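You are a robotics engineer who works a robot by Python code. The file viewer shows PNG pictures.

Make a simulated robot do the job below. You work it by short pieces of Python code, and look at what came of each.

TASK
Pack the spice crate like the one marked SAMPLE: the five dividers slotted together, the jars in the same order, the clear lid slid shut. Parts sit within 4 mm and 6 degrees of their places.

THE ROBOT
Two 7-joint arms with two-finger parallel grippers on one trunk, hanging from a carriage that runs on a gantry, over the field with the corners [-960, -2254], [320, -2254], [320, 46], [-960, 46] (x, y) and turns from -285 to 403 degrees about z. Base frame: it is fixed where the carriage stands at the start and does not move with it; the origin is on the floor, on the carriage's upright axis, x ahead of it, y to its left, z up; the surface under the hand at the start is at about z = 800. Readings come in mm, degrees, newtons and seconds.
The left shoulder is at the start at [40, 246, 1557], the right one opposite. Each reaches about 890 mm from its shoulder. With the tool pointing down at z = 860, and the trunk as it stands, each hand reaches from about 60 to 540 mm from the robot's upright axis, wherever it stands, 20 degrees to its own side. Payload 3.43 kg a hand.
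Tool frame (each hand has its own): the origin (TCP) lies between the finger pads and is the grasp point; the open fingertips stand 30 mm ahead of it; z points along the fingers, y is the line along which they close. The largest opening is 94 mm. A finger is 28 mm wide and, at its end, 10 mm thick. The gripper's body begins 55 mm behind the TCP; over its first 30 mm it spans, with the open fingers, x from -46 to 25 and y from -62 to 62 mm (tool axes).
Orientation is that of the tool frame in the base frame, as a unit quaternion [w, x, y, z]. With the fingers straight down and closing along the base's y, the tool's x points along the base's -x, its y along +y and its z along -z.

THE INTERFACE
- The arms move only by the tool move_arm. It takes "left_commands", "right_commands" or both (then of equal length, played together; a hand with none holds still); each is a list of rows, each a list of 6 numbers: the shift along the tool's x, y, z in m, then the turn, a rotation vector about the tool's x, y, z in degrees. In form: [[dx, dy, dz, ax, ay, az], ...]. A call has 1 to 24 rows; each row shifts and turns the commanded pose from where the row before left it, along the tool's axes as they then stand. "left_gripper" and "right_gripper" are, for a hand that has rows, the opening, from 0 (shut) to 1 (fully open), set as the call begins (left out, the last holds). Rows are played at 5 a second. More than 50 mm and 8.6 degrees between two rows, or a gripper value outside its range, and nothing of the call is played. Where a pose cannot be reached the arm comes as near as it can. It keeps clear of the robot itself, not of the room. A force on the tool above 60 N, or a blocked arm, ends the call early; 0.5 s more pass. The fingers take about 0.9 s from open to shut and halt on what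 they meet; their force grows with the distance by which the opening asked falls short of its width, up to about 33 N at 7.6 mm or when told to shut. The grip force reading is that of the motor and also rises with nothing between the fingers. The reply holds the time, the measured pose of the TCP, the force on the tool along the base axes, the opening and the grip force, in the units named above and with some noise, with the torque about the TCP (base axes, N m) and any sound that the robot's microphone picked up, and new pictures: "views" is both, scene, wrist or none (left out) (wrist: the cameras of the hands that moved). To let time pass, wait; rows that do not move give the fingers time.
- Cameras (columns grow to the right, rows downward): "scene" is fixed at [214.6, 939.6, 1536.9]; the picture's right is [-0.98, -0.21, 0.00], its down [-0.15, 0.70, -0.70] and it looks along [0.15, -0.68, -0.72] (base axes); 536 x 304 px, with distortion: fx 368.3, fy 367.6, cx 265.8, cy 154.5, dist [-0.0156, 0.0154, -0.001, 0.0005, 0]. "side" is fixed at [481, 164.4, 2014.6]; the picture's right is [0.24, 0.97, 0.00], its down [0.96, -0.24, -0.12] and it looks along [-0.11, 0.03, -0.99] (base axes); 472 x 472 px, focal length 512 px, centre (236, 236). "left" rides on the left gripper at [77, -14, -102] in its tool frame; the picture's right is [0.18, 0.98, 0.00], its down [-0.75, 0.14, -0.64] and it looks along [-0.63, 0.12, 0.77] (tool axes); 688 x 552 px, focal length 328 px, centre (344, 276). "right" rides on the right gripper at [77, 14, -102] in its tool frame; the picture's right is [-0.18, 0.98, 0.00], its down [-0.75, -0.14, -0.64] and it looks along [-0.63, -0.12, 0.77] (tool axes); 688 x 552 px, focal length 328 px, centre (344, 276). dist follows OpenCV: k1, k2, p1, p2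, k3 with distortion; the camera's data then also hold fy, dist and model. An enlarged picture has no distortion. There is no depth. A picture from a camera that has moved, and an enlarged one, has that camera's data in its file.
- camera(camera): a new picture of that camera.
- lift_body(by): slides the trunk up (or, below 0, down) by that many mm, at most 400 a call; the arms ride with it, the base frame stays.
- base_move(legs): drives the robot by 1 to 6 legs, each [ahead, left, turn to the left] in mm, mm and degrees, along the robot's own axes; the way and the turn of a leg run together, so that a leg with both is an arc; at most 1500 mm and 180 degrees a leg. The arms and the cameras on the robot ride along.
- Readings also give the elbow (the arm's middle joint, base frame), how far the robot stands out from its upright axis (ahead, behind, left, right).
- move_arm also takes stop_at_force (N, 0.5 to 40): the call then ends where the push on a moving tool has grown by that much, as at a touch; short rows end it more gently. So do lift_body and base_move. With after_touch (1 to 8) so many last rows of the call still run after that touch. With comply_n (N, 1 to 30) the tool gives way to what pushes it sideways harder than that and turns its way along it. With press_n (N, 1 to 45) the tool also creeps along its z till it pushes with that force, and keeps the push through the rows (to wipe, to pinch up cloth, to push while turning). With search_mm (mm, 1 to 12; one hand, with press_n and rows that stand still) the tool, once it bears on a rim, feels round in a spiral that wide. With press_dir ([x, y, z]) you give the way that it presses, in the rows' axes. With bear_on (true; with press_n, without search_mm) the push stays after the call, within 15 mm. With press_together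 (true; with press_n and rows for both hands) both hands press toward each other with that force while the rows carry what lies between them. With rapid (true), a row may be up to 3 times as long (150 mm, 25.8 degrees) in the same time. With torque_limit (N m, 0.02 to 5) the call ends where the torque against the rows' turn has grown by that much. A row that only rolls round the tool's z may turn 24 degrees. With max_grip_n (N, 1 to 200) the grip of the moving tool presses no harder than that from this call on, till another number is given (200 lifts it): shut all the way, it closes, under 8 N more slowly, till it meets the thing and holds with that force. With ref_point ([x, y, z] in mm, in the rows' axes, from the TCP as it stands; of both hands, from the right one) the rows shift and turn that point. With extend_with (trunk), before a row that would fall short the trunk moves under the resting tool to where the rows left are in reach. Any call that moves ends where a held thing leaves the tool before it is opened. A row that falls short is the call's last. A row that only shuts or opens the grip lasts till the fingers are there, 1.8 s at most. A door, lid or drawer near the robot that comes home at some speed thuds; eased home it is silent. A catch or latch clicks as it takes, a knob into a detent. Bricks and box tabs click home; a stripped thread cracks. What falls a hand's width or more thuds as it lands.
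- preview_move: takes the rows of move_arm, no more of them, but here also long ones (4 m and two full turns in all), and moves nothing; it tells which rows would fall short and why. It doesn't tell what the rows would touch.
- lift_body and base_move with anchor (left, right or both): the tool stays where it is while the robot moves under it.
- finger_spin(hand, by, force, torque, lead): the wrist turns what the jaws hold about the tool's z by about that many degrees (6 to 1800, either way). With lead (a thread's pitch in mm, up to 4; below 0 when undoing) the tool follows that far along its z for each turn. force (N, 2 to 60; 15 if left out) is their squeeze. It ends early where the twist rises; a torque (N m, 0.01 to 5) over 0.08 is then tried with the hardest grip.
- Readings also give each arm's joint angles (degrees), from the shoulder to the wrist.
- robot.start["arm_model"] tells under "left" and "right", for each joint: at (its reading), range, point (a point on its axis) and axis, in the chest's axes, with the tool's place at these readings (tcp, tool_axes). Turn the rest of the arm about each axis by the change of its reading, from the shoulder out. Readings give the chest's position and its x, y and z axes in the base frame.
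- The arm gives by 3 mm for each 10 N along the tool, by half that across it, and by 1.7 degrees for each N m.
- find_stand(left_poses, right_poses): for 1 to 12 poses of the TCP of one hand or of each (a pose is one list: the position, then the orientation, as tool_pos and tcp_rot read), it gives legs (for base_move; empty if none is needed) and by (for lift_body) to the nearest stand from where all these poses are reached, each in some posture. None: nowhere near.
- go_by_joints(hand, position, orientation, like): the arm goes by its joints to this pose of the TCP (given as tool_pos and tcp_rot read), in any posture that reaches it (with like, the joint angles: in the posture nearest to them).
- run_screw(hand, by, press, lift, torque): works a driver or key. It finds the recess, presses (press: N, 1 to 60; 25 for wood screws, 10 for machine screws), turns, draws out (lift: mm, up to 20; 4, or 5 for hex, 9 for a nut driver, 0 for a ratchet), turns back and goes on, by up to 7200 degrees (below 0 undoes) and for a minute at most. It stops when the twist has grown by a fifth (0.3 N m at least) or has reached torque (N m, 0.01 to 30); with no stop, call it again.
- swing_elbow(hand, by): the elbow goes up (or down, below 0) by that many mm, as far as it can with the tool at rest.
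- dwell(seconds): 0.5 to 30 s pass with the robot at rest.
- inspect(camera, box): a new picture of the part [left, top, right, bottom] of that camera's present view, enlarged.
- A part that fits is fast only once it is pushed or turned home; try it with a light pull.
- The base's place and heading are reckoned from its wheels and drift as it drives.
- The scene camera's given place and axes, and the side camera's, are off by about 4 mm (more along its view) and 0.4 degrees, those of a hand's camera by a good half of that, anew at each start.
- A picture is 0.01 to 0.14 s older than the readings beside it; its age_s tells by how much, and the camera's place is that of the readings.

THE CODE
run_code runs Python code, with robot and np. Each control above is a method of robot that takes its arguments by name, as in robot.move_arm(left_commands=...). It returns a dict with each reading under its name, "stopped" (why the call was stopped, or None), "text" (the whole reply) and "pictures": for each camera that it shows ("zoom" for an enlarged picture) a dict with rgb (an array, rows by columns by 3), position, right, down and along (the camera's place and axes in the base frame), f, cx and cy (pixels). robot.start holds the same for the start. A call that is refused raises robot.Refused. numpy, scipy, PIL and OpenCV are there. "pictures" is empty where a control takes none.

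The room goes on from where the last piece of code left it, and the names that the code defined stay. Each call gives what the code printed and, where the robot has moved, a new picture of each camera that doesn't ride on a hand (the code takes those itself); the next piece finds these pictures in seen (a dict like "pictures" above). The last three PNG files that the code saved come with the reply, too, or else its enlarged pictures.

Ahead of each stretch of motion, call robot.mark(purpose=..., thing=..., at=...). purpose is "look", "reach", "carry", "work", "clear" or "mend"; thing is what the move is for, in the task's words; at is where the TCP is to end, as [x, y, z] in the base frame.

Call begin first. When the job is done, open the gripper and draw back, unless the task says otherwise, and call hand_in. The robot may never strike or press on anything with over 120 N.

Request:
begin()

```text
The code runs in /workdir/runs/start0.
time_s: 0.0
left_tool_pos: [533.4, 397.3, 1087.6]
left_tcp_rot: [0.0, 0.0, 1.0, 0.0]
left_ft_force: [-1.0, -0.3, 0.5]
left_torque: [-0.02, 0.02, 0.01]
left_finger_gap: 94.0
left_grasp_force: 0.1
left_joint angles: [20.7, 6.6, 14.1, 77.0, 6.9, -98.7, -22.2]
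left_elbow: [186.6, 291.8, 1255.2]
right_tool_pos: [511.5, -456.1, 1064.2]
right_tcp_rot: [0.0, 0.0, 1.0, 0.0]
right_ft_force: [-0.4, -0.4, 0.0]
right_torque: [0.01, 0.02, 0.01]
right_finger_gap: 94.0
right_grasp_force: 0.1
right_joint angles: [19.9, 8.7, 22.3, 73.5, 0.8, -95.1, -24.7]
right_elbow: [179.4, -306.1, 1253.3]
trunk travel left (down, up): [-710.0, 71.0]
robot x, y, heading: [-2.1, 0.7, 0.2]
stands out: [583.0, 94.0, 459.0, 519.0]
chest position: [0.0, 0.6, 1557.3]
chest axes: [[1.0, 0.0, 0.0], [0.0, 1.0, 0.0], [0.0, 0.0, 1.0]]
at 0 s; pictures: scene, side
```

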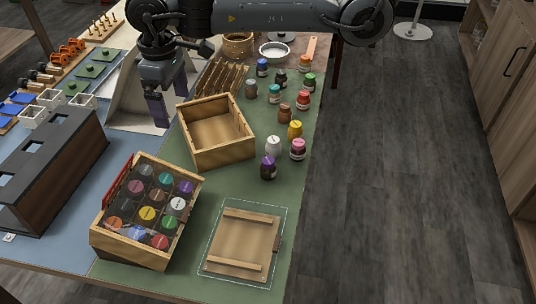

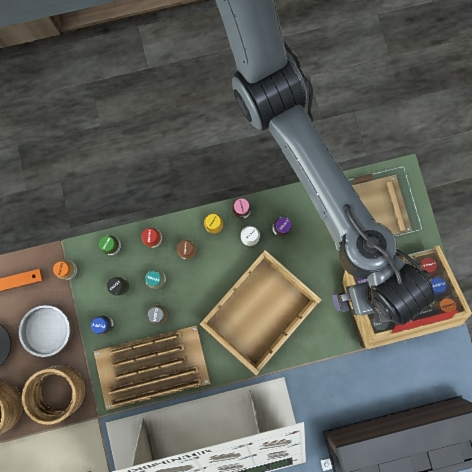

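```python
import numpy as np, cv2, json
from PIL import Image
print(robot.start.keys())
print(robot.start['text'] if 'text' in robot.start else '')
for k,v in robot.start['pictures'].items():
    print(k,{a:b for a,b in v.items() if a!='rgb'})
print(robot.start['arm_model'])
def save(p,name,scale=1):
    im=Image.fromarray(np.asarray(p['rgb']).astype(np.uint8))
    if scale!=1: im=im.resize((int(im.width*scale),int(im.height*scale)),Image.LANCZOS)
    im.save(name)
r=robot.inspect(camera='scene',box=[75,130,225,280]); z1=r['pictures']['zoom']; print(z1['rgb'].shape,{a:b for a,b in z1.items() if a!='rgb'})
r=robot.inspect(camera='scene',box=[185,180,305,300]); z2=r['pictures']['zoom']
r=robot.inspect(camera='scene',box=[165,40,325,200]); z3=r['pictures']['zoom']
```

```text
dict_keys(['stopped', 'text', 'time_s', 'left_tool_pos', 'left_tcp_rot', 'left_ft_force', 'left_torque', 'left_finger_gap', 'left_grasp_force', 'left_joint angles', 'left_elbow', 'right_tool_pos', 'right_tcp_rot', 'right_ft_force', 'right_torque', 'right_finger_gap', 'right_grasp_force', 'right_joint angles', 'right_elbow', 'trunk travel left (down, up)', 'robot x, y, heading', 'stands out', 'chest position', 'chest axes', 'pictures', 'arm_model'])
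time_s: 0.0
left_tool_pos: [533.4, 397.3, 1087.6]
left_tcp_rot: [0.0, 0.0, 1.0, 0.0]
left_ft_force: [-1.0, -0.3, 0.5]
left_torque: [-0.02, 0.02, 0.01]
left_finger_gap: 94.0
left_grasp_force: 0.1
left_joint angles: [20.7, 6.6, 14.1, 77.0, 6.9, -98.7, -22.2]
left_elbow: [186.6, 291.8, 1255.2]
right_tool_pos: [511.5, -456.1, 1064.2]
right_tcp_rot: [0.0, 0.0, 1.0, 0.0]
right_ft_force: [-0.4, -0.4, 0.0]
right_torque: [0.01, 0.02, 0.01]
right_finger_gap: 94.0
right_grasp_force: 0.1
right_joint angles: [19.9, 8.7, 22.3, 73.5, 0.8, -95.1, -24.7]
right_elbow: [179.4, -306.1, 1253.3]
trunk travel left (down, up): [-710.0, 71.0]
robot x, y, heading: [-2.1, 0.7, 0.2]
stands out: [583.0, 94.0, 459.0, 519.0]
chest position: [0.0, 0.6, 1557.3]
chest axes: [[1.0, 0.0, 0.0], [0.0, 1.0, 0.0], [0.0, 0.0, 1.0]]
scene {'position': array([ 214.6,  939.6, 1536.9]), 'right': array([-0.9766, -0.215 ,  0.    ]), 'down': array([-0.1542,  0.7003, -0.697 ]), 'along': array([ 0.1499, -0.6807, -0.7171]), 'f': 368.3, 'cx': 265.8, 'cy': 154.5, 'fy': 367.6, 'dist': array([-0.0156,  0.0154, -0.001 ,  0.0005,  0.    ]), 'model': 'radial', 'age_s': 0.041}
right {'position': array([ 435.5, -443. , 1166.8]), 'right': array([ 0.1841,  0.9829, -0.0011]), 'down': array([ 0.7537, -0.1404,  0.642 ]), 'along': array([ 0.6309, -0.1191, -0.7667]), 'f': 327.6, 'cx': 344.0, 'cy': 276.0, 'age_s': 0.05}
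left {'position': array([ 457.1,  383.8, 1189.1]), 'right': array([-1.864e-01,  9.825e-01, -9.000e-04]), 'down': array([0.7531, 0.1435, 0.642 ]), 'along': array([ 0.631 ,  0.119 , -0.7667]), 'f': 327.6, 'cx': 344.0, 'cy': 276.0, 'age_s': 0.053}
side {'position': array([ 481. ,  164.4, 2014.6]), 'right': array([0.24  , 0.9708, 0.    ]), 'down': array([ 0.9642, -0.2384, -0.1162]), 'along': array([-0.1128,  0.0279, -0.9932]), 'f': 511.7, 'cx': 236.0, 'cy': 236.0, 'age_s': 0.038}
{'left': {'at': [20.66, 6.57, 14.07, 77.02, 6.86, -98.69, -22.25], 'range': [[-66.0, 170.0], [-23.0, 147.0], [-147.0, 147.0], [2.0, 144.0], [-84.0, 84.0], [-115.0, 115.0], [-172.0, 172.0]], 'point': [[40.0, 173.2, 0.0], [40.0, 246.2, 0.0], [75.6, 257.8, -94.5], [186.8, 292.5, -303.4], [461.1, 368.2, -291.8], [532.6, 397.4, -280.0], [532.6, 397.4, -335.0]], 'axis': [[0.0, -1.0, 0.0], [0.9357, 0.0, 0.3528], [-0.3505, -0.1144, 0.9295], [0.2667, -0.9636, -0.018], [-0.1399, -0.0572, 0.9885], [0.3786, -0.9255, 0.0], [0.0, 0.0, 1.0]], 'slides': [False, False, False, False, False, False, False], 'tcp': [532.6, 397.4, -470.0], 'tool_axes': [[-1.0, 0.0, 0.0], [0.0, 1.0, 0.0], [0.0, 0.0, -1.0]]}, 'right': {'at': [19.95, 8.66, 22.31, 73.47, 0.85, -95.14, -24.69], 'range': [[-66.0, 170.0], [-23.0, 147.0], [-147.0, 147.0], [2.0, 144.0], [-84.0, 84.0], [-115.0, 115.0], [-172.0, 172.0]], 'point': [[40.0, -173.2, 0.0], [40.0, -246.2, 0.0], [74.3, -261.5, -94.4], [180.9, -308.9, -303.3], [441.2, -424.1, -309.0], [512.0, -456.6, -302.0], [512.0, -456.6, -357.0]], 'axis': [[0.0, -1.0, 0.0], [-0.94, 0.0, -0.3412], [0.3373, -0.1506, -0.9293], [-0.4044, -0.9146, 0.0014], [0.0814, -0.0376, -0.996], [-0.4178, -0.9085, 0.0001], [0.0001, -0.0002, -1.0]], 'slides': [False, False, False, False, False, False, False], 'tcp': [512.0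, -456.6, -492.0], 'tool_axes': [[-1.0, 0.0001, -0.0001], [0.0001, 1.0, -0.0002], [0.0001, -0.0002, -1.0]]}}
(306, 536, 3) {'position': array([ 214.6,  939.6, 1536.9]), 'right': array([-0.9766, -0.215 ,  0.    ]), 'down': array([-0.1542,  0.7003, -0.697 ]), 'along': array([ 0.1499, -0.6807, -0.7171]), 'f': 747.0, 'cx': 503.8, 'cy': 49.7, 'age_s': 0.041}
at 0 s; pictures: 002_zoom.png, 003_zoom.png, 004_zoom.png
```

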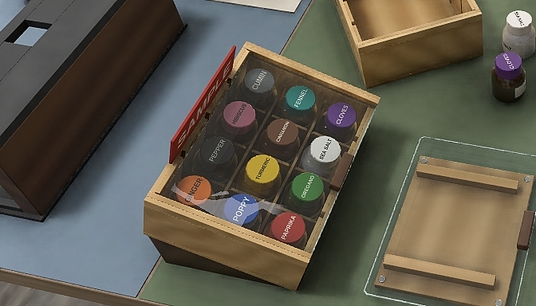

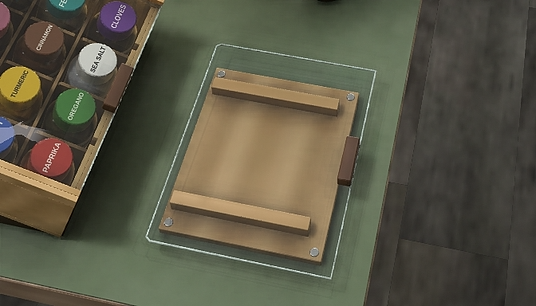

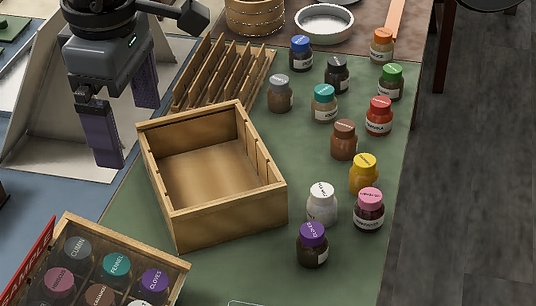

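```python
def zoom(cam,box,name=None,scale=2):
    p=robot.inspect(camera=cam,box=box)['pictures']['zoom']
    if name: save(p,name,scale)
    return p
zs_rack=zoom('side',[85,315,215,420],'a.png')
zs_crate=zoom('side',[192,243,328,379],'b.png')
zc_crate=zoom('scene',[165,85,265,175],'c.png')
for p in (zs_rack,zs_crate,zc_crate): print(p['rgb'].shape,p['f'],p['cx'],p['cy'])
```

```text
(472, 472, 3) 1858.0 548.2 -241.4
(472, 472, 3) 1776.1 152.7 -24.3
(306, 536, 3) 1249.3 440.5 236.2
at 0 s; pictures: a.png, b.png, c.png
```

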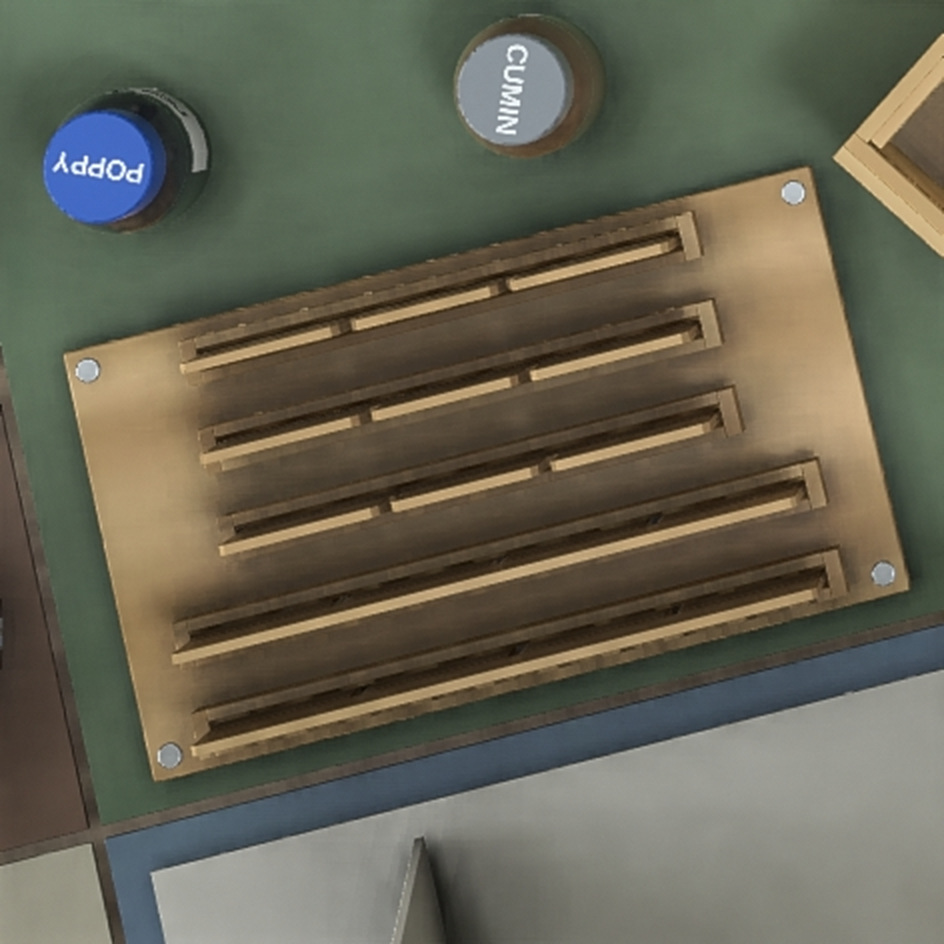

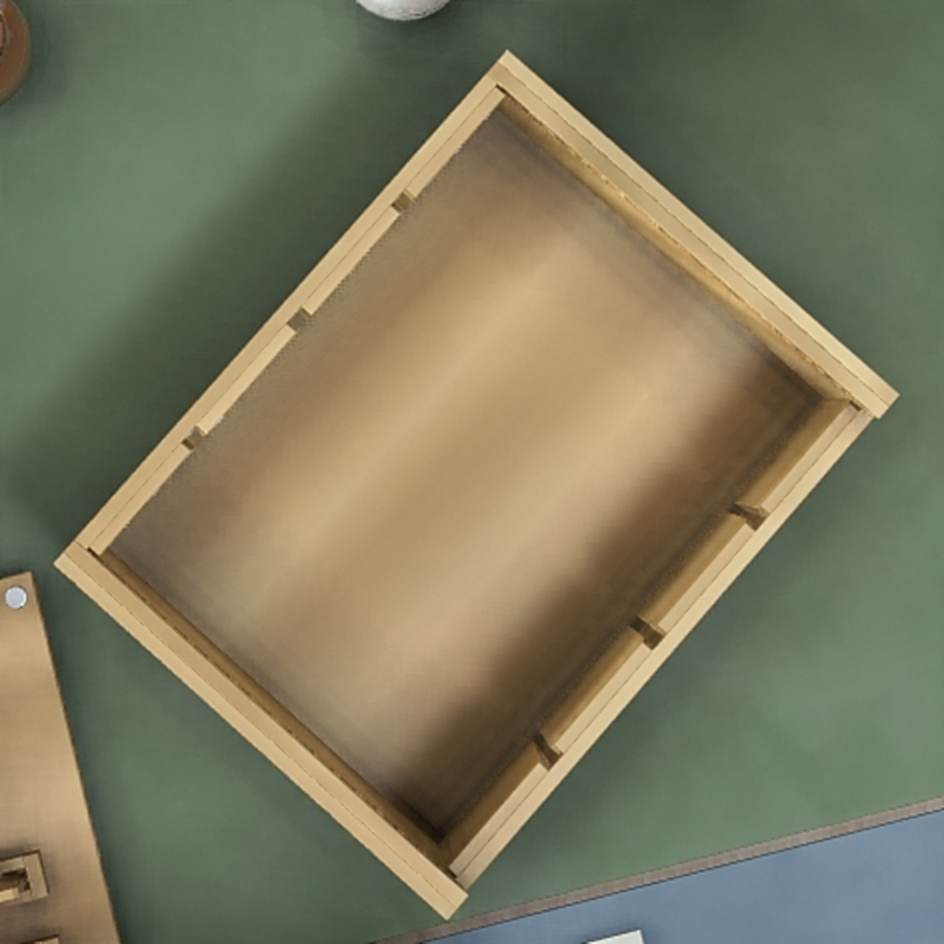

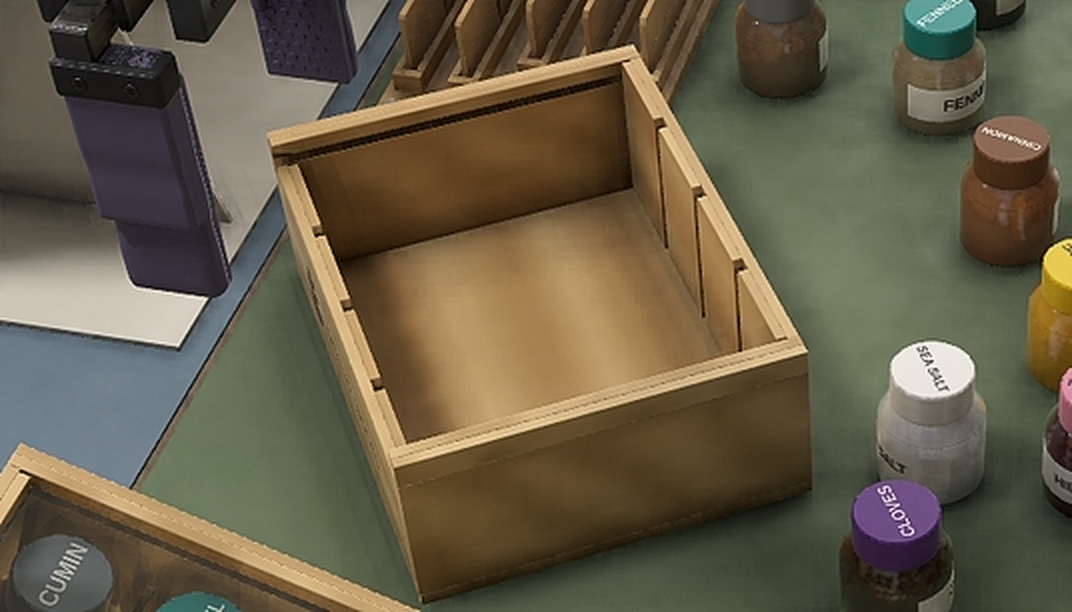

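```python
L0=robot.camera(camera='left')['pictures']['left']; save(L0,'a.png',1.5)
R0=robot.camera(camera='right')['pictures']['right']; save(R0,'b.png',1.5)
zc_samp=zoom('scene',[80,140,215,275],'c.png')
```

```text
at 0 s; pictures: a.png, b.png, c.png
```

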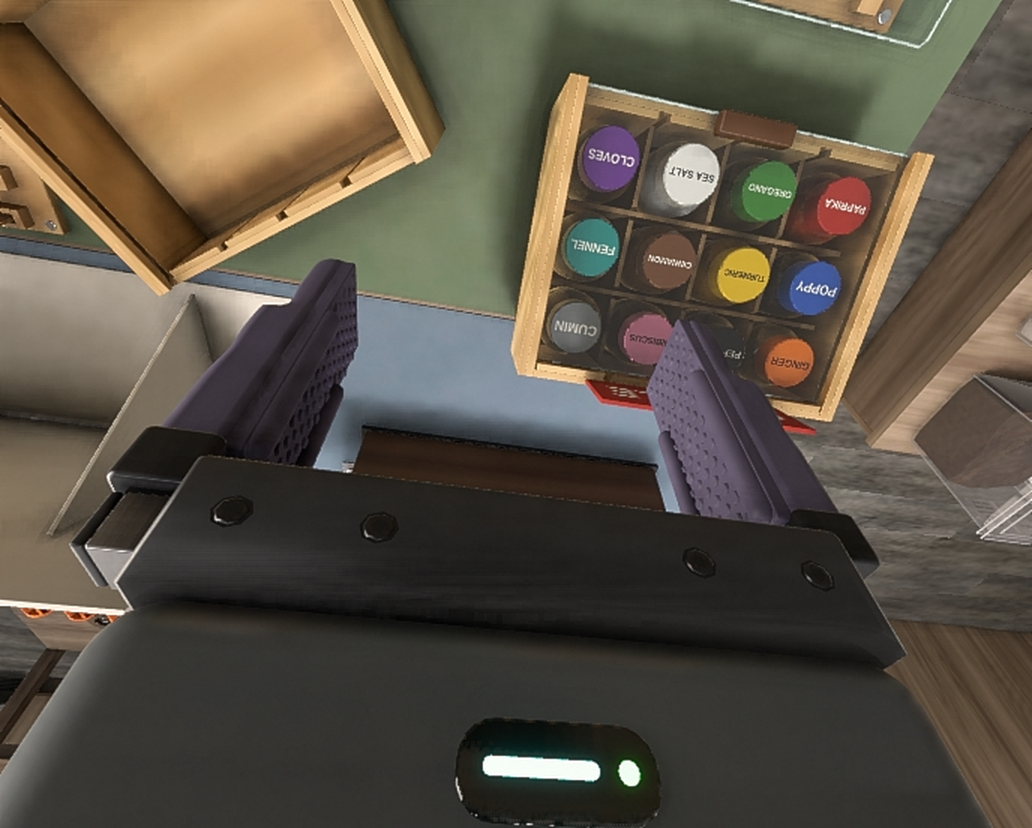

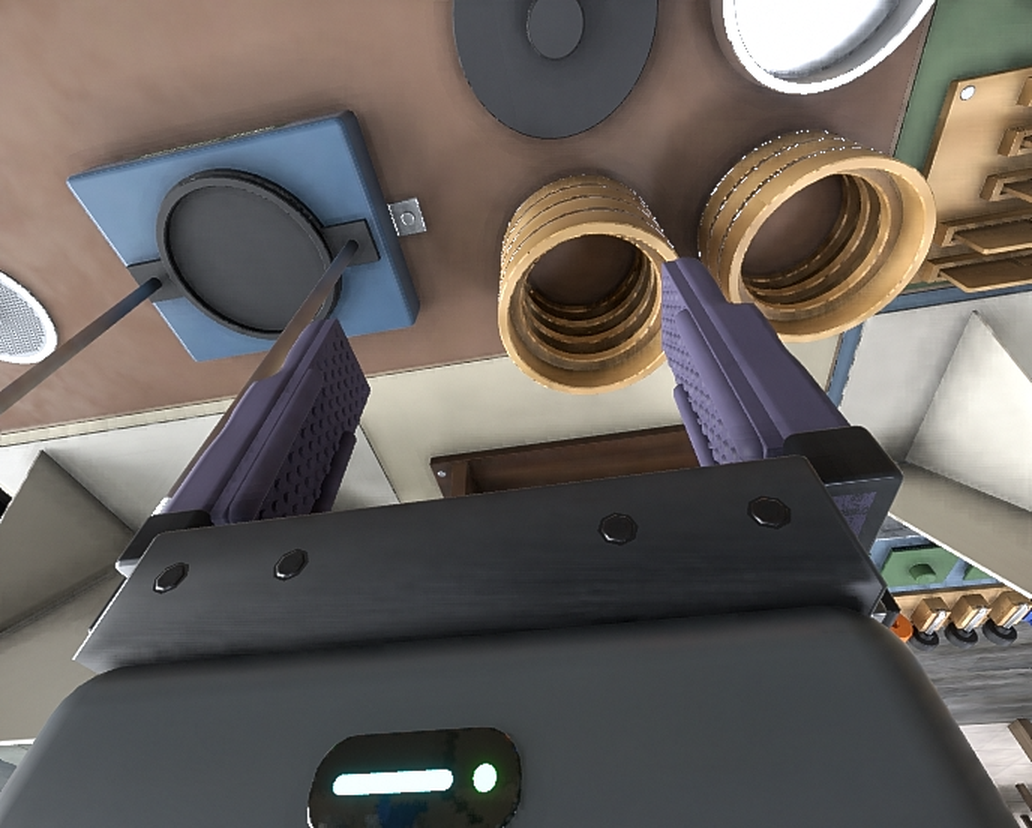

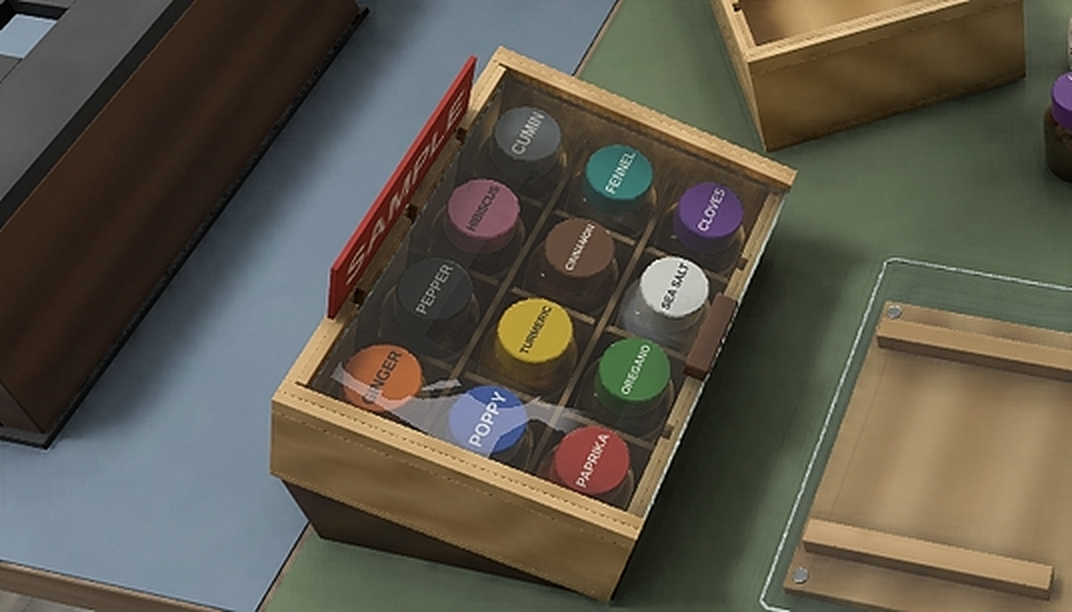

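```python
def ray(p,u,v):
    d=np.array(p['right'])*(u-p['cx'])/p['f']+np.array(p['down'])*(v-p['cy'])/p.get('fy',p['f'])+np.array(p['along'])
    return np.array(p['position'],float),d/np.linalg.norm(d)
def onz(p,u,v,z,s=1):
    o,d=ray(p,(u+.5)/s-.5,(v+.5)/s-.5); return o+d*(z-o[2])/d[2]
def proj(p,X,s=1):
    d=np.array(X,float)-p['position']; zz=d@p['along']
    u=p['cx']+p['f']*(d@p['right'])/zz; v=p['cy']+p.get('fy',p['f'])*(d@p['down'])/zz
    return np.stack([(u+.5)*s-.5,(v+.5)*s-.5],-1)
def tri(*obs):
    A=np.zeros((3,3));b=np.zeros(3);rs=[]
    for p,u,v,s in obs:
        o,d=ray(p,(u+.5)/s-.5,(v+.5)/s-.5);M=np.eye(3)-np.outer(d,d);A+=M;b+=M@o;rs.append((o,M))
    X=np.linalg.solve(A,b)
    return X,[round(float(np.linalg.norm(M@(X-o))),1) for o,M in rs]
np.set_printoptions(precision=1,suppress=True)
zl_crate=zoom('left',[0,0,310,220],'a.png',1.5)
zl_samp=zoom('left',[330,30,640,300],'b.png',1.5)
zc_rack=zoom('scene',[190,50,255,105],'c.png')
for p in (zl_crate,zl_samp,zc_rack): print(p['rgb'].shape,p['f'],p['cx'],p['cy'])
# crate top corners: side(2x) / scene (2x)
for n,a,b in [('A -x-y',(54,563),(634,45)),('B -x+y',(506,50),(807,351)),('C +x+y',(899,396),(394,465)),('D +x-y',(449,919),(268,133))]:
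    print(n,tri((zs_crate,*a,2),(zc_crate,*b,2)))
```

```text
(552, 688, 3) 727.1 763.5 612.5
(552, 688, 3) 669.8 55.7 502.9
(306, 536, 3) 2041.6 508.5 580.9
A -x-y (array([520.3,  71.4, 870.6]), [1.5, 1.5])
B -x+y (array([396.8, 251.2, 872.8]), [1.0, 1.0])
C +x+y (array([533.2, 345. , 873.1]), [2.1, 2.1])
D +x-y (array([656.7, 165.8, 870.6]), [2.4, 2.4])
at 0 s; pictures: a.png, b.png, c.png
```

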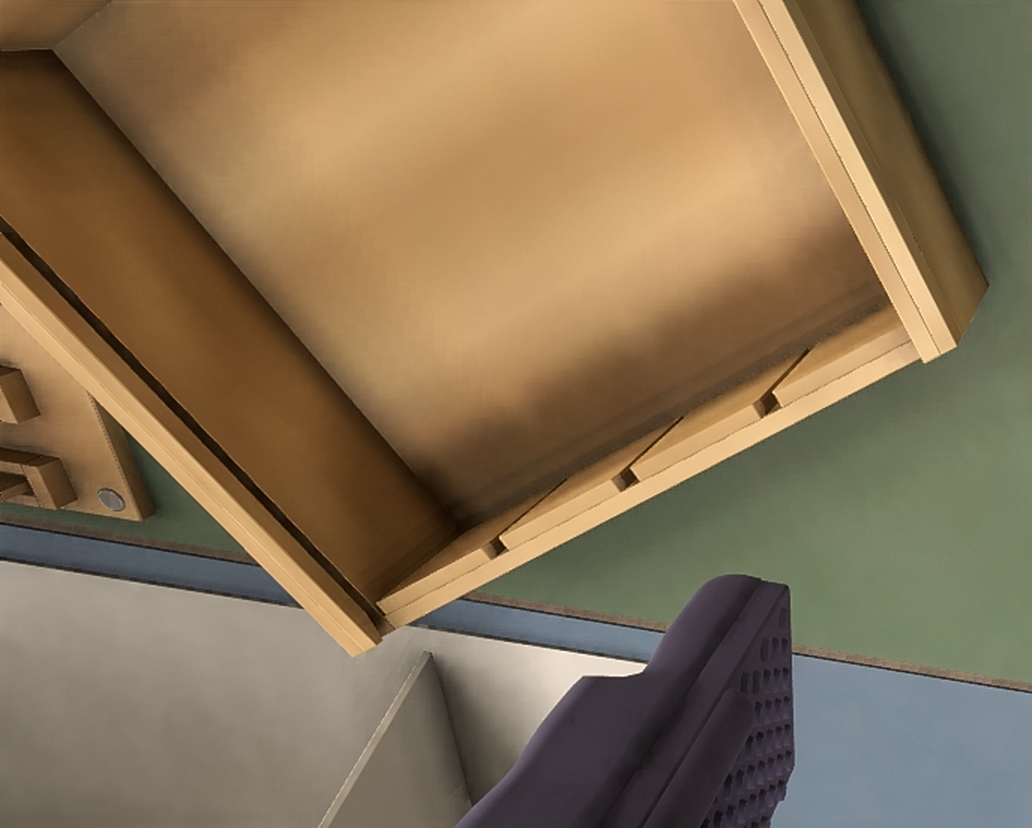

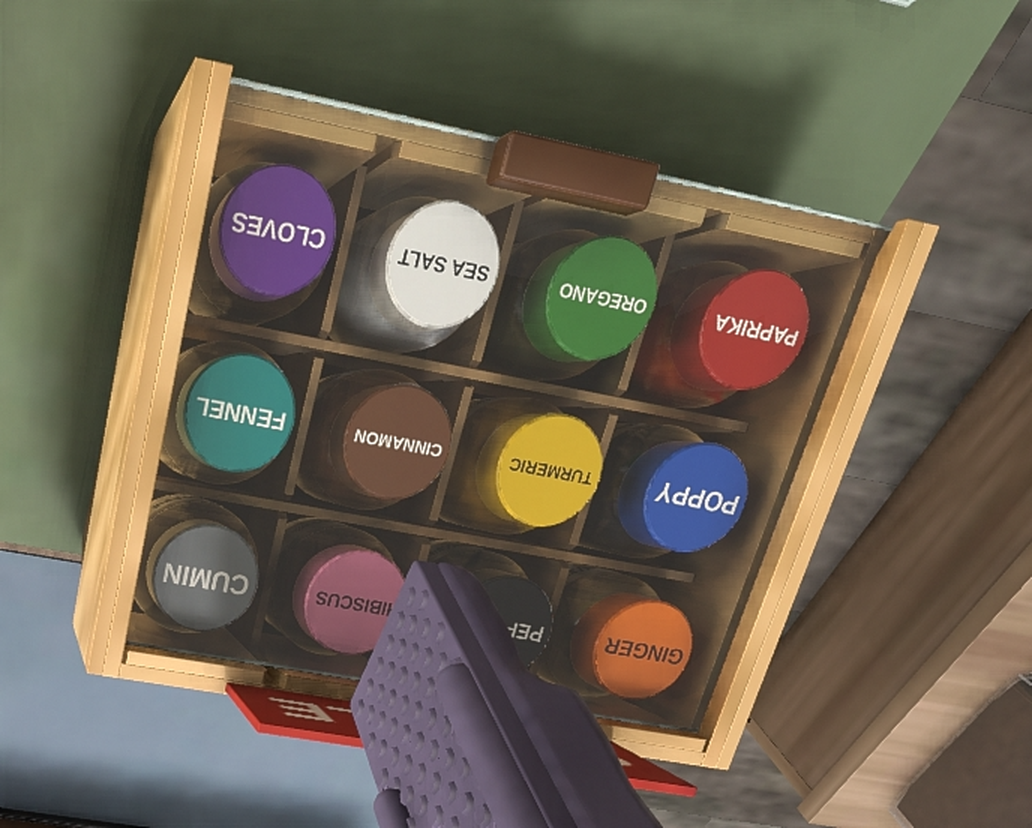

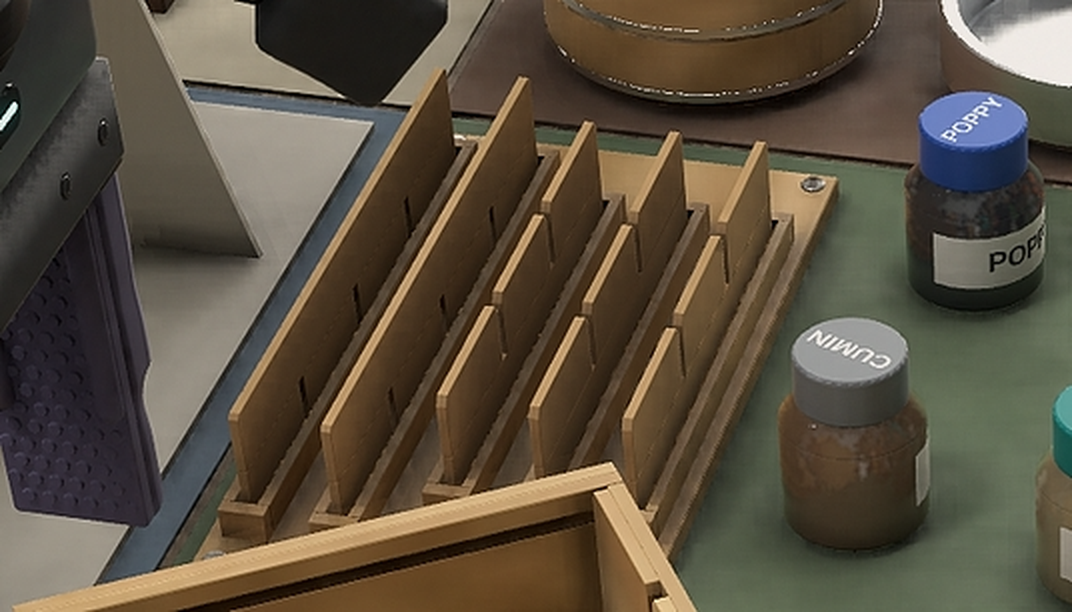

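```python
zs_j1=zoom('side',[45,215,175,345],'a.png')
zs_j2=zoom('side',[170,170,300,300],'b.png')
zc_j=zoom('scene',[235,50,325,120],'c.png')
for p in (zs_j1,zs_j2,zc_j): print(p['rgb'].shape,p['f'],p['cx'],p['cy'])
```

```text
(472, 472, 3) 1858.0 693.5 76.2
(472, 472, 3) 1858.0 239.6 239.6
(306, 536, 3) 1607.7 205.8 457.0
at 0 s; pictures: a.png, b.png, c.png
```

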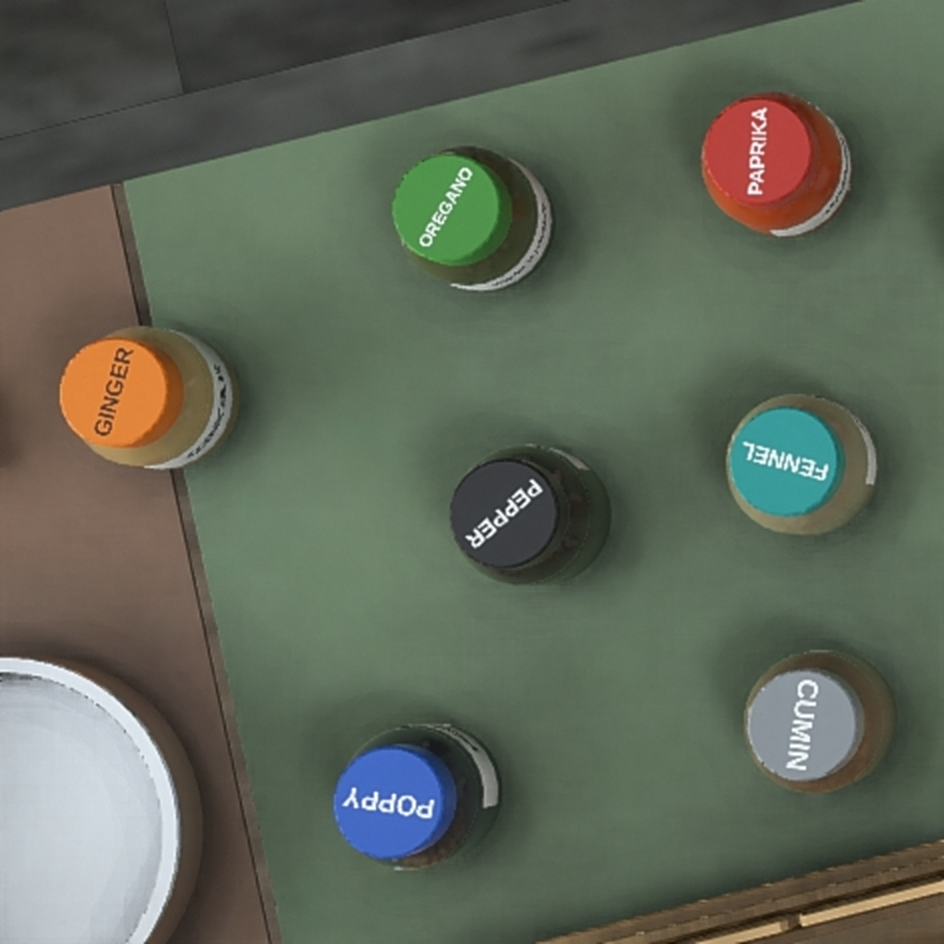

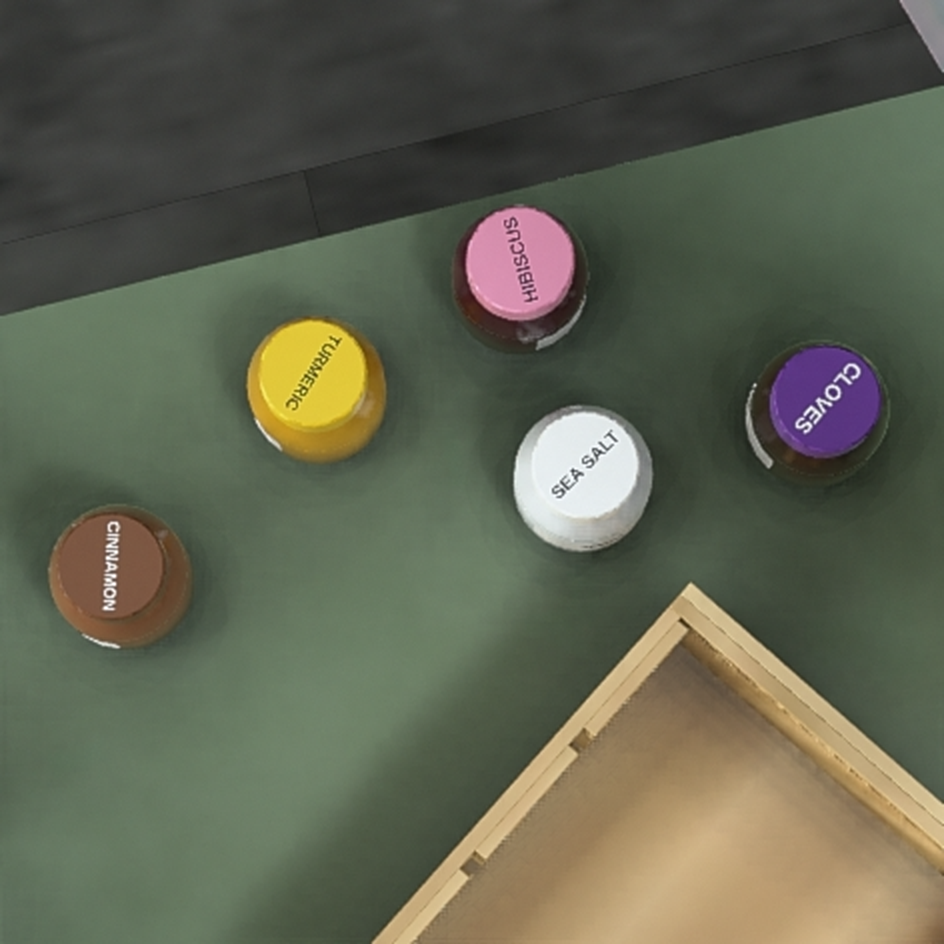

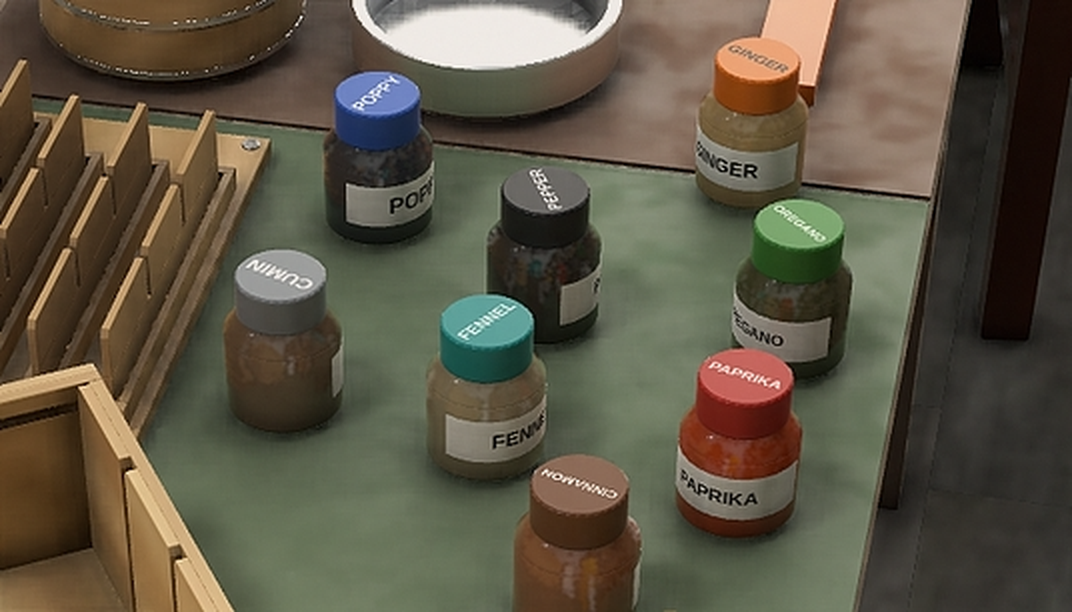

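```python
zc_j2=zoom('scene',[235,100,325,185],'a.png')
zc_lid=zoom('scene',[190,192,295,295],'b.png')
zs_lid=zoom('side',[330,150,440,260],'c.png')
for p in (zc_j2,zc_lid,zs_lid): print(p['rgb'].shape,p['f'],p['cx'],p['cy'])
```

```text
(306, 536, 3) 1324.6 216.8 196.3
(306, 536, 3) 1087.4 337.1 -111.0
(472, 472, 3) 2195.9 -403.3 369.0
at 0 s; pictures: a.png, b.png, c.png
```

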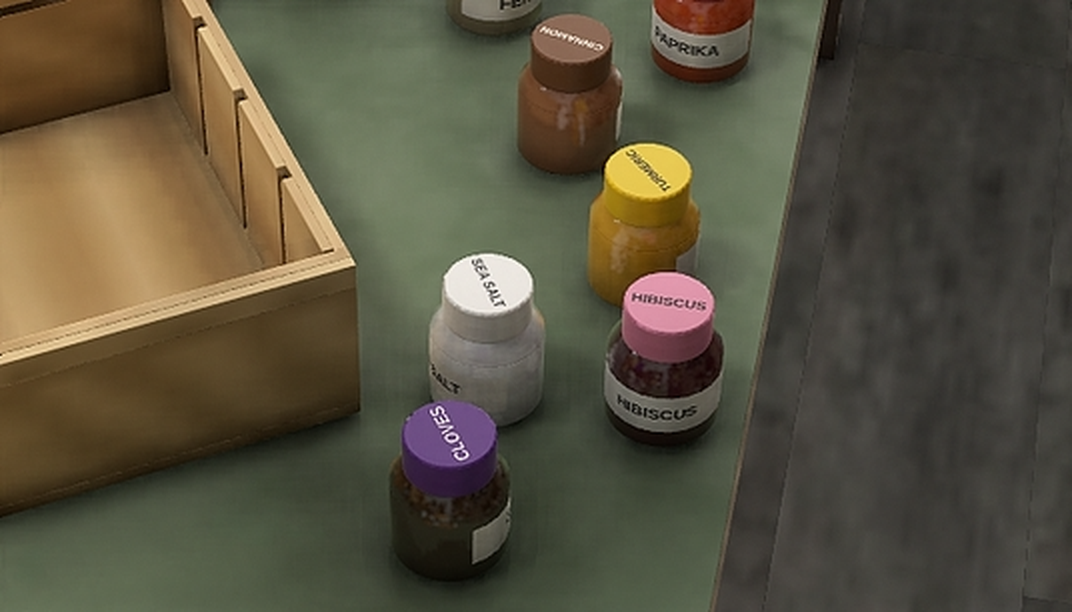

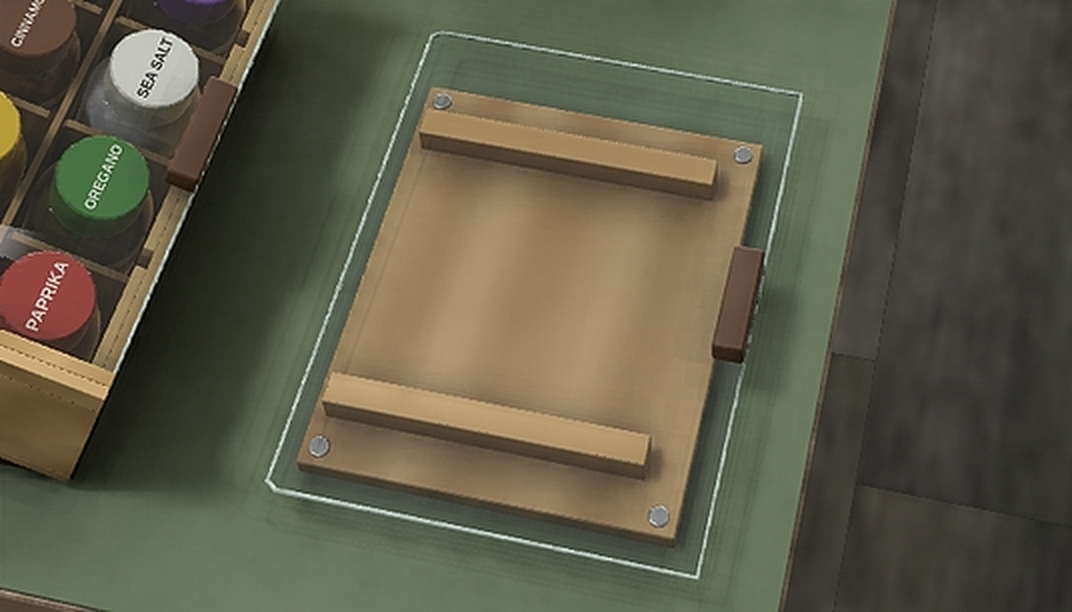

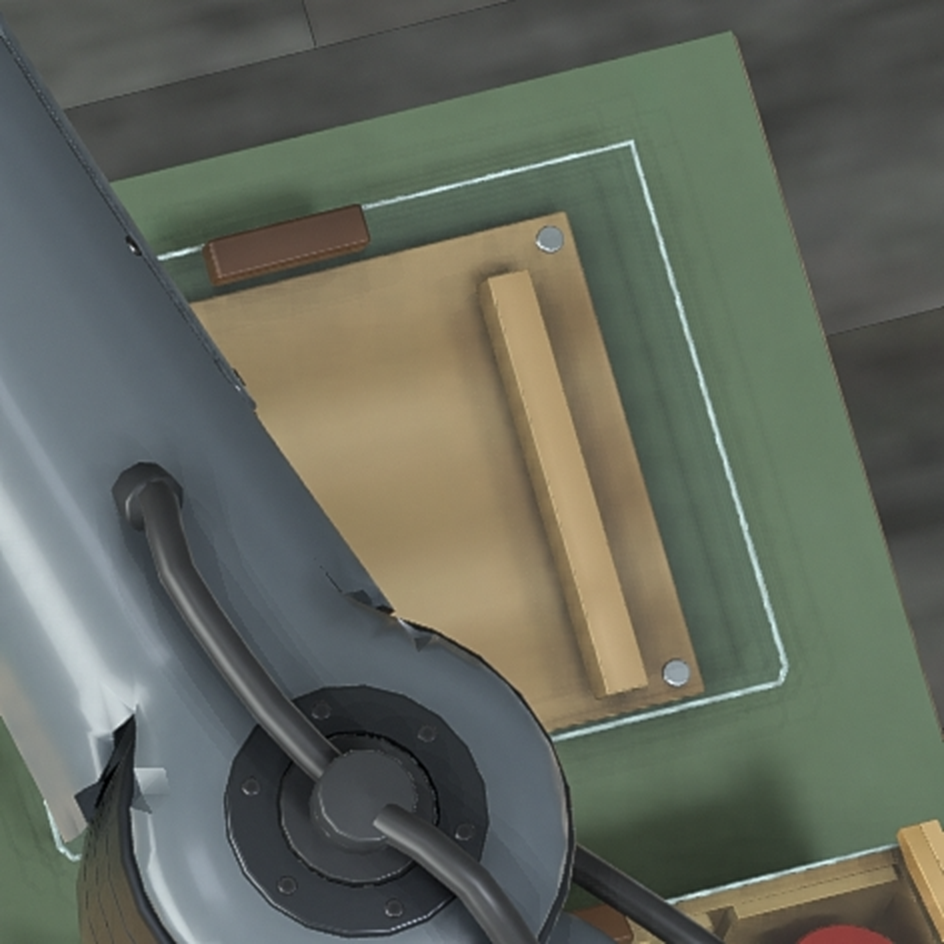

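```python
from scipy.optimize import least_squares
from scipy.spatial.transform import Rotation as Rot
def axes(p):
    R=np.stack([p['right'],p['down'],p['along']],1).astype(float); U,_,Vt=np.linalg.svd(R); return U@Vt
def ray(p,u,v):
    d=axes(p)@np.array([(u-p['cx'])/p['f'],(v-p['cy'])/p.get('fy',p['f']),1.0])
    return np.array(p['position'],float),d/np.linalg.norm(d)
def onz(p,u,v,z,s=1):
    o,d=ray(p,u/s,v/s); return o+d*(z-o[2])/d[2]
def proj(p,X,s=1):
    d=(np.array(X,float)-p['position'])@axes(p)
    return np.stack([p['cx']+p['f']*d[...,0]/d[...,2],p['cy']+p.get('fy',p['f'])*d[...,1]/d[...,2]],-1)*s
def tri(*obs):
    A=np.zeros((3,3));b=np.zeros(3);rs=[]
    for p,u,v,s in obs:
        o,d=ray(p,u/s,v/s);M=np.eye(3)-np.outer(d,d);A+=M;b+=M@o;rs.append((o,M))
    X=np.linalg.solve(A,b)
    return X,[round(float(np.linalg.norm(M@(X-o))),1) for o,M in rs]
def corr(p,c):
    q=dict(p);R=Rot.from_rotvec(np.radians(c[3:])).as_matrix()@axes(p)
    q['right'],q['down'],q['along']=R.T; q['position']=np.array(p['position'])+c[:3]; return q
OBS=[]
def ob(name,cam,p,u,v,s): OBS.append((name,cam,p,u,v,s))
for n,uv in dict(GINGER=(115,392),OREGANO=(447,207),PAPRIKA=(757,150),PEPPER=(503,513),FENNEL=(785,461),CUMIN=(802,724),POPPY=(389,802)).items(): ob(n,'side',zs_j1,*uv,2)
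for n,uv in dict(CINNAMON=(109,565),TURMERIC=(313,372),HIBISCUS=(520,260),SALT=(586,463),CLOVES=(828,399)).items(): ob(n,'side',zs_j2,*uv,2)
for n,uv in dict(POPPY=(377,94),GINGER=(757,60),PEPPER=(545,190),OREGANO=(799,224),CUMIN=(280,276),FENNEL=(486,321),PAPRIKA=(746,376),CINNAMON=(580,483)).items(): ob(n,'scene',zc_j,*uv,2)
for n,uv in dict(TURMERIC=(648,170),SALT=(488,283),HIBISCUS=(669,301),CLOVES=(450,433)).items(): ob(n,'scene',zc_j2,*uv,2)
for n,a,b in [('A',(54,563),(634,45)),('B',(506,50),(807,351)),('C',(899,396),(394,465)),('D',(449,919),(268,133))]:
    ob(n,'side',zs_crate,*a,2);ob(n,'scene',zc_crate,*b,2)
ob('D','left',zl_crate,356,658,1.5);ob('C','left',zl_crate,955,347,1.5)
ob('Cb','left',zl_crate,988,285,1.5);ob('Cb','scene',zc_crate,422,602,2)
ob('Af','left',zl_crate,52,50,1.5);ob('Af','scene',zc_crate,633,188,2)
ob('Df','left',zl_crate,462,527,1.5);ob('Df','side',zs_crate,441,838,2)
ob('rs--','side',zs_rack,87,370,2);ob('rs--','scene',zc_rack,813,184,2);ob('rs--','right',R0,967,92,1.5)
ob('rs++','side',zs_rack,883,573,2);ob('rs++','left',zl_crate,111,499,1.5)
ob('ls++','left',L0,884,17,1.5);ob('ls++','side',zs_lid,676,672,2);ob('ls++','scene',zc_lid,319,446,2)
ob('ls-+','side',zs_lid,549,239,2);ob('ls-+','scene',zc_lid,658,516,2)
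ob('lid-+','side',zs_lid,633,142,2);ob('lid-+','scene',zc_lid,698,577,2)
ob('S-+','side',zs_lid,938,821,2);ob('S-+','left',zl_samp,939,226,1.5);ob('S-+','scene',zc_samp,639,532,2)
ob('S--','left',zl_samp,197,58,1.5);ob('S--','scene',zc_samp,797,173,2)
ob('S+-','left',zl_samp,88,674,1.5);ob('S+-','scene',zc_samp,499,46,2)
ob('S++','left',zl_samp,727,769,1.5);ob('S++','scene',zc_samp,272,396,2)
for n,a,b in [('sCLOVES',(281,229),(711,209)),('sPAPRIKA',(757,330),(592,460)),('sCUMIN',(205,578),(528,132)),('sGINGER',(644,650),(381,376)),('sTURM',(551,471),(535,329))]:
    ob(n,'left',zl_samp,*a,1.5);ob(n,'scene',zc_samp,*b,2)
JARS=['GINGER','OREGANO','PAPRIKA','PEPPER','FENNEL','CUMIN','POPPY','CINNAMON','TURMERIC','HIBISCUS','SALT','CLOVES']
def BA():
    names=sorted(set(o[0] for o in OBS)); cams=['side','scene','left','right']
    X0=np.array([tri(*[o[2:] for o in OBS if o[0]==n])[0] for n in names])
    def f(x):
        c=dict(zip(cams,x[:24].reshape(4,6)));X=dict(zip(names,x[24:].reshape(-1,3)));r=[]
        for n,cam,p,u,v,s in OBS: r+=list((proj(corr(p,c[cam]),X[n],s)-[u,v])/1.0)
        for k in cams:
            sp,sa=(3,.3) if k in('side','scene') else (1.6,.17)
            r+=list(c[k][:3]/sp)+list(c[k][3:]/sa)
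        zj=np.array([X[j][2] for j in JARS]); r+=list((zj-zj.mean())/.2)
        zj=np.array([X[j][2] for j in 'ABCD']); r+=list((zj-zj.mean())/.2)
        return np.array(r)
    s=least_squares(f,np.r_[np.zeros(24),X0.ravel()])
    print('rms',np.sqrt(np.mean(s.fun[:2*len(OBS)]**2)))
    return dict(zip(cams,s.x[:24].reshape(4,6))),dict(zip(names,s.x[24:].reshape(-1,3)))
CC,P=BA()
np.set_printoptions(precision=2,suppress=True)
print(CC)
for k,v in P.items(): print(k,v.round(1))
for a,b in ['AB','BC','CD','DA']: print(a,b,np.linalg.norm(P[a]-P[b]),np.degrees(np.arctan2(*(P[b]-P[a])[1::-1])))
```

```text
rms 0.45653691053026724
{'side': array([ 0.29,  0.59, -4.14,  0.05,  0.11,  0.08]), 'scene': array([-1.44,  3.93,  3.75, -0.02, -0.17,  0.01]), 'left': array([-0.77, -1.37, -0.24,  0.08, -0.09, -0.15]), 'right': array([ 1.09,  0.09,  0.35,  0.02, -0.08, -0.06])}
A [519.7  74.3 875.3]
Af [522.1  86.4 802.4]
B [396.6 252.6 875.4]
C [532.9 346.4 875.4]
CINNAMON [346.5  79.6 855.7]
CLOVES [349.  310.6 855.6]
CUMIN [476.7 -18.4 855.6]
Cb [532.4 346.4 798.5]
D [655.7 168.7 875.4]
Df [639.8 172.4 806.6]
FENNEL [396.8  -6.  855.7]
GINGER [ 326.2 -203.3  855.7]
HIBISCUS [283.2 227.3 855.7]
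OREGANO [294.3 -91.1 855.8]
PAPRIKA [300.    6.9 855.7]
PEPPER [391.7 -94.1 855.7]
POPPY [ 469.5 -146.7  855.7]
S++ [632.4 633.6 935.7]
S+- [633.7 417.  935.1]
S-+ [479.  632.  876.3]
S-- [479.9 416.9 872.3]
SALT [350.9 231.9 855.7]
TURMERIC [302.5 155.6 855.7]
lid-+ [276.9 627.4 818.7]
ls++ [422.3 602.9 805.3]
ls-+ [296.  602.4 804.8]
rs++ [652.   54.  805.5]
rs-- [ 530.5 -176.8  806.2]
sCLOVES [514.5 450.6 873.5]
sCUMIN [608.  449.9 910.2]
sGINGER [607.7 600.7 910.4]
sPAPRIKA [514.6 601.  873. ]
sTURM [561.5 550.8 891.5]
A B 216.6402889769176 124.62603674239799
B C 165.5095151100855 34.51469416873724
C D 215.94735327139838 -55.360415458912485
D A 165.5606705068118 -145.24546114087065
at 0 s; pictures: none, as the robot has not moved
```

```python
def cz(cam,box,name=None,scale=2):
    return corr(zoom(cam,box,name,scale),CC[cam])
q1=cz('left',[70,130,190,210],'a.png',1.5)
q2=cz('left',[200,60,310,140],'b.png',1.5)
q3=cz('scene',[170,90,260,142],'c.png',2)
for p in (q1,q2,q3): print(p['rgb'].shape,p['f'],p['cx'],p['cy'])
```

```text
(552, 688, 3) 1878.2 1570.9 883.7
(552, 688, 3) 2049.0 900.7 1376.8
(306, 536, 3) 2166.2 567.0 380.0
at 0 s; pictures: a.png, b.png, c.png
```

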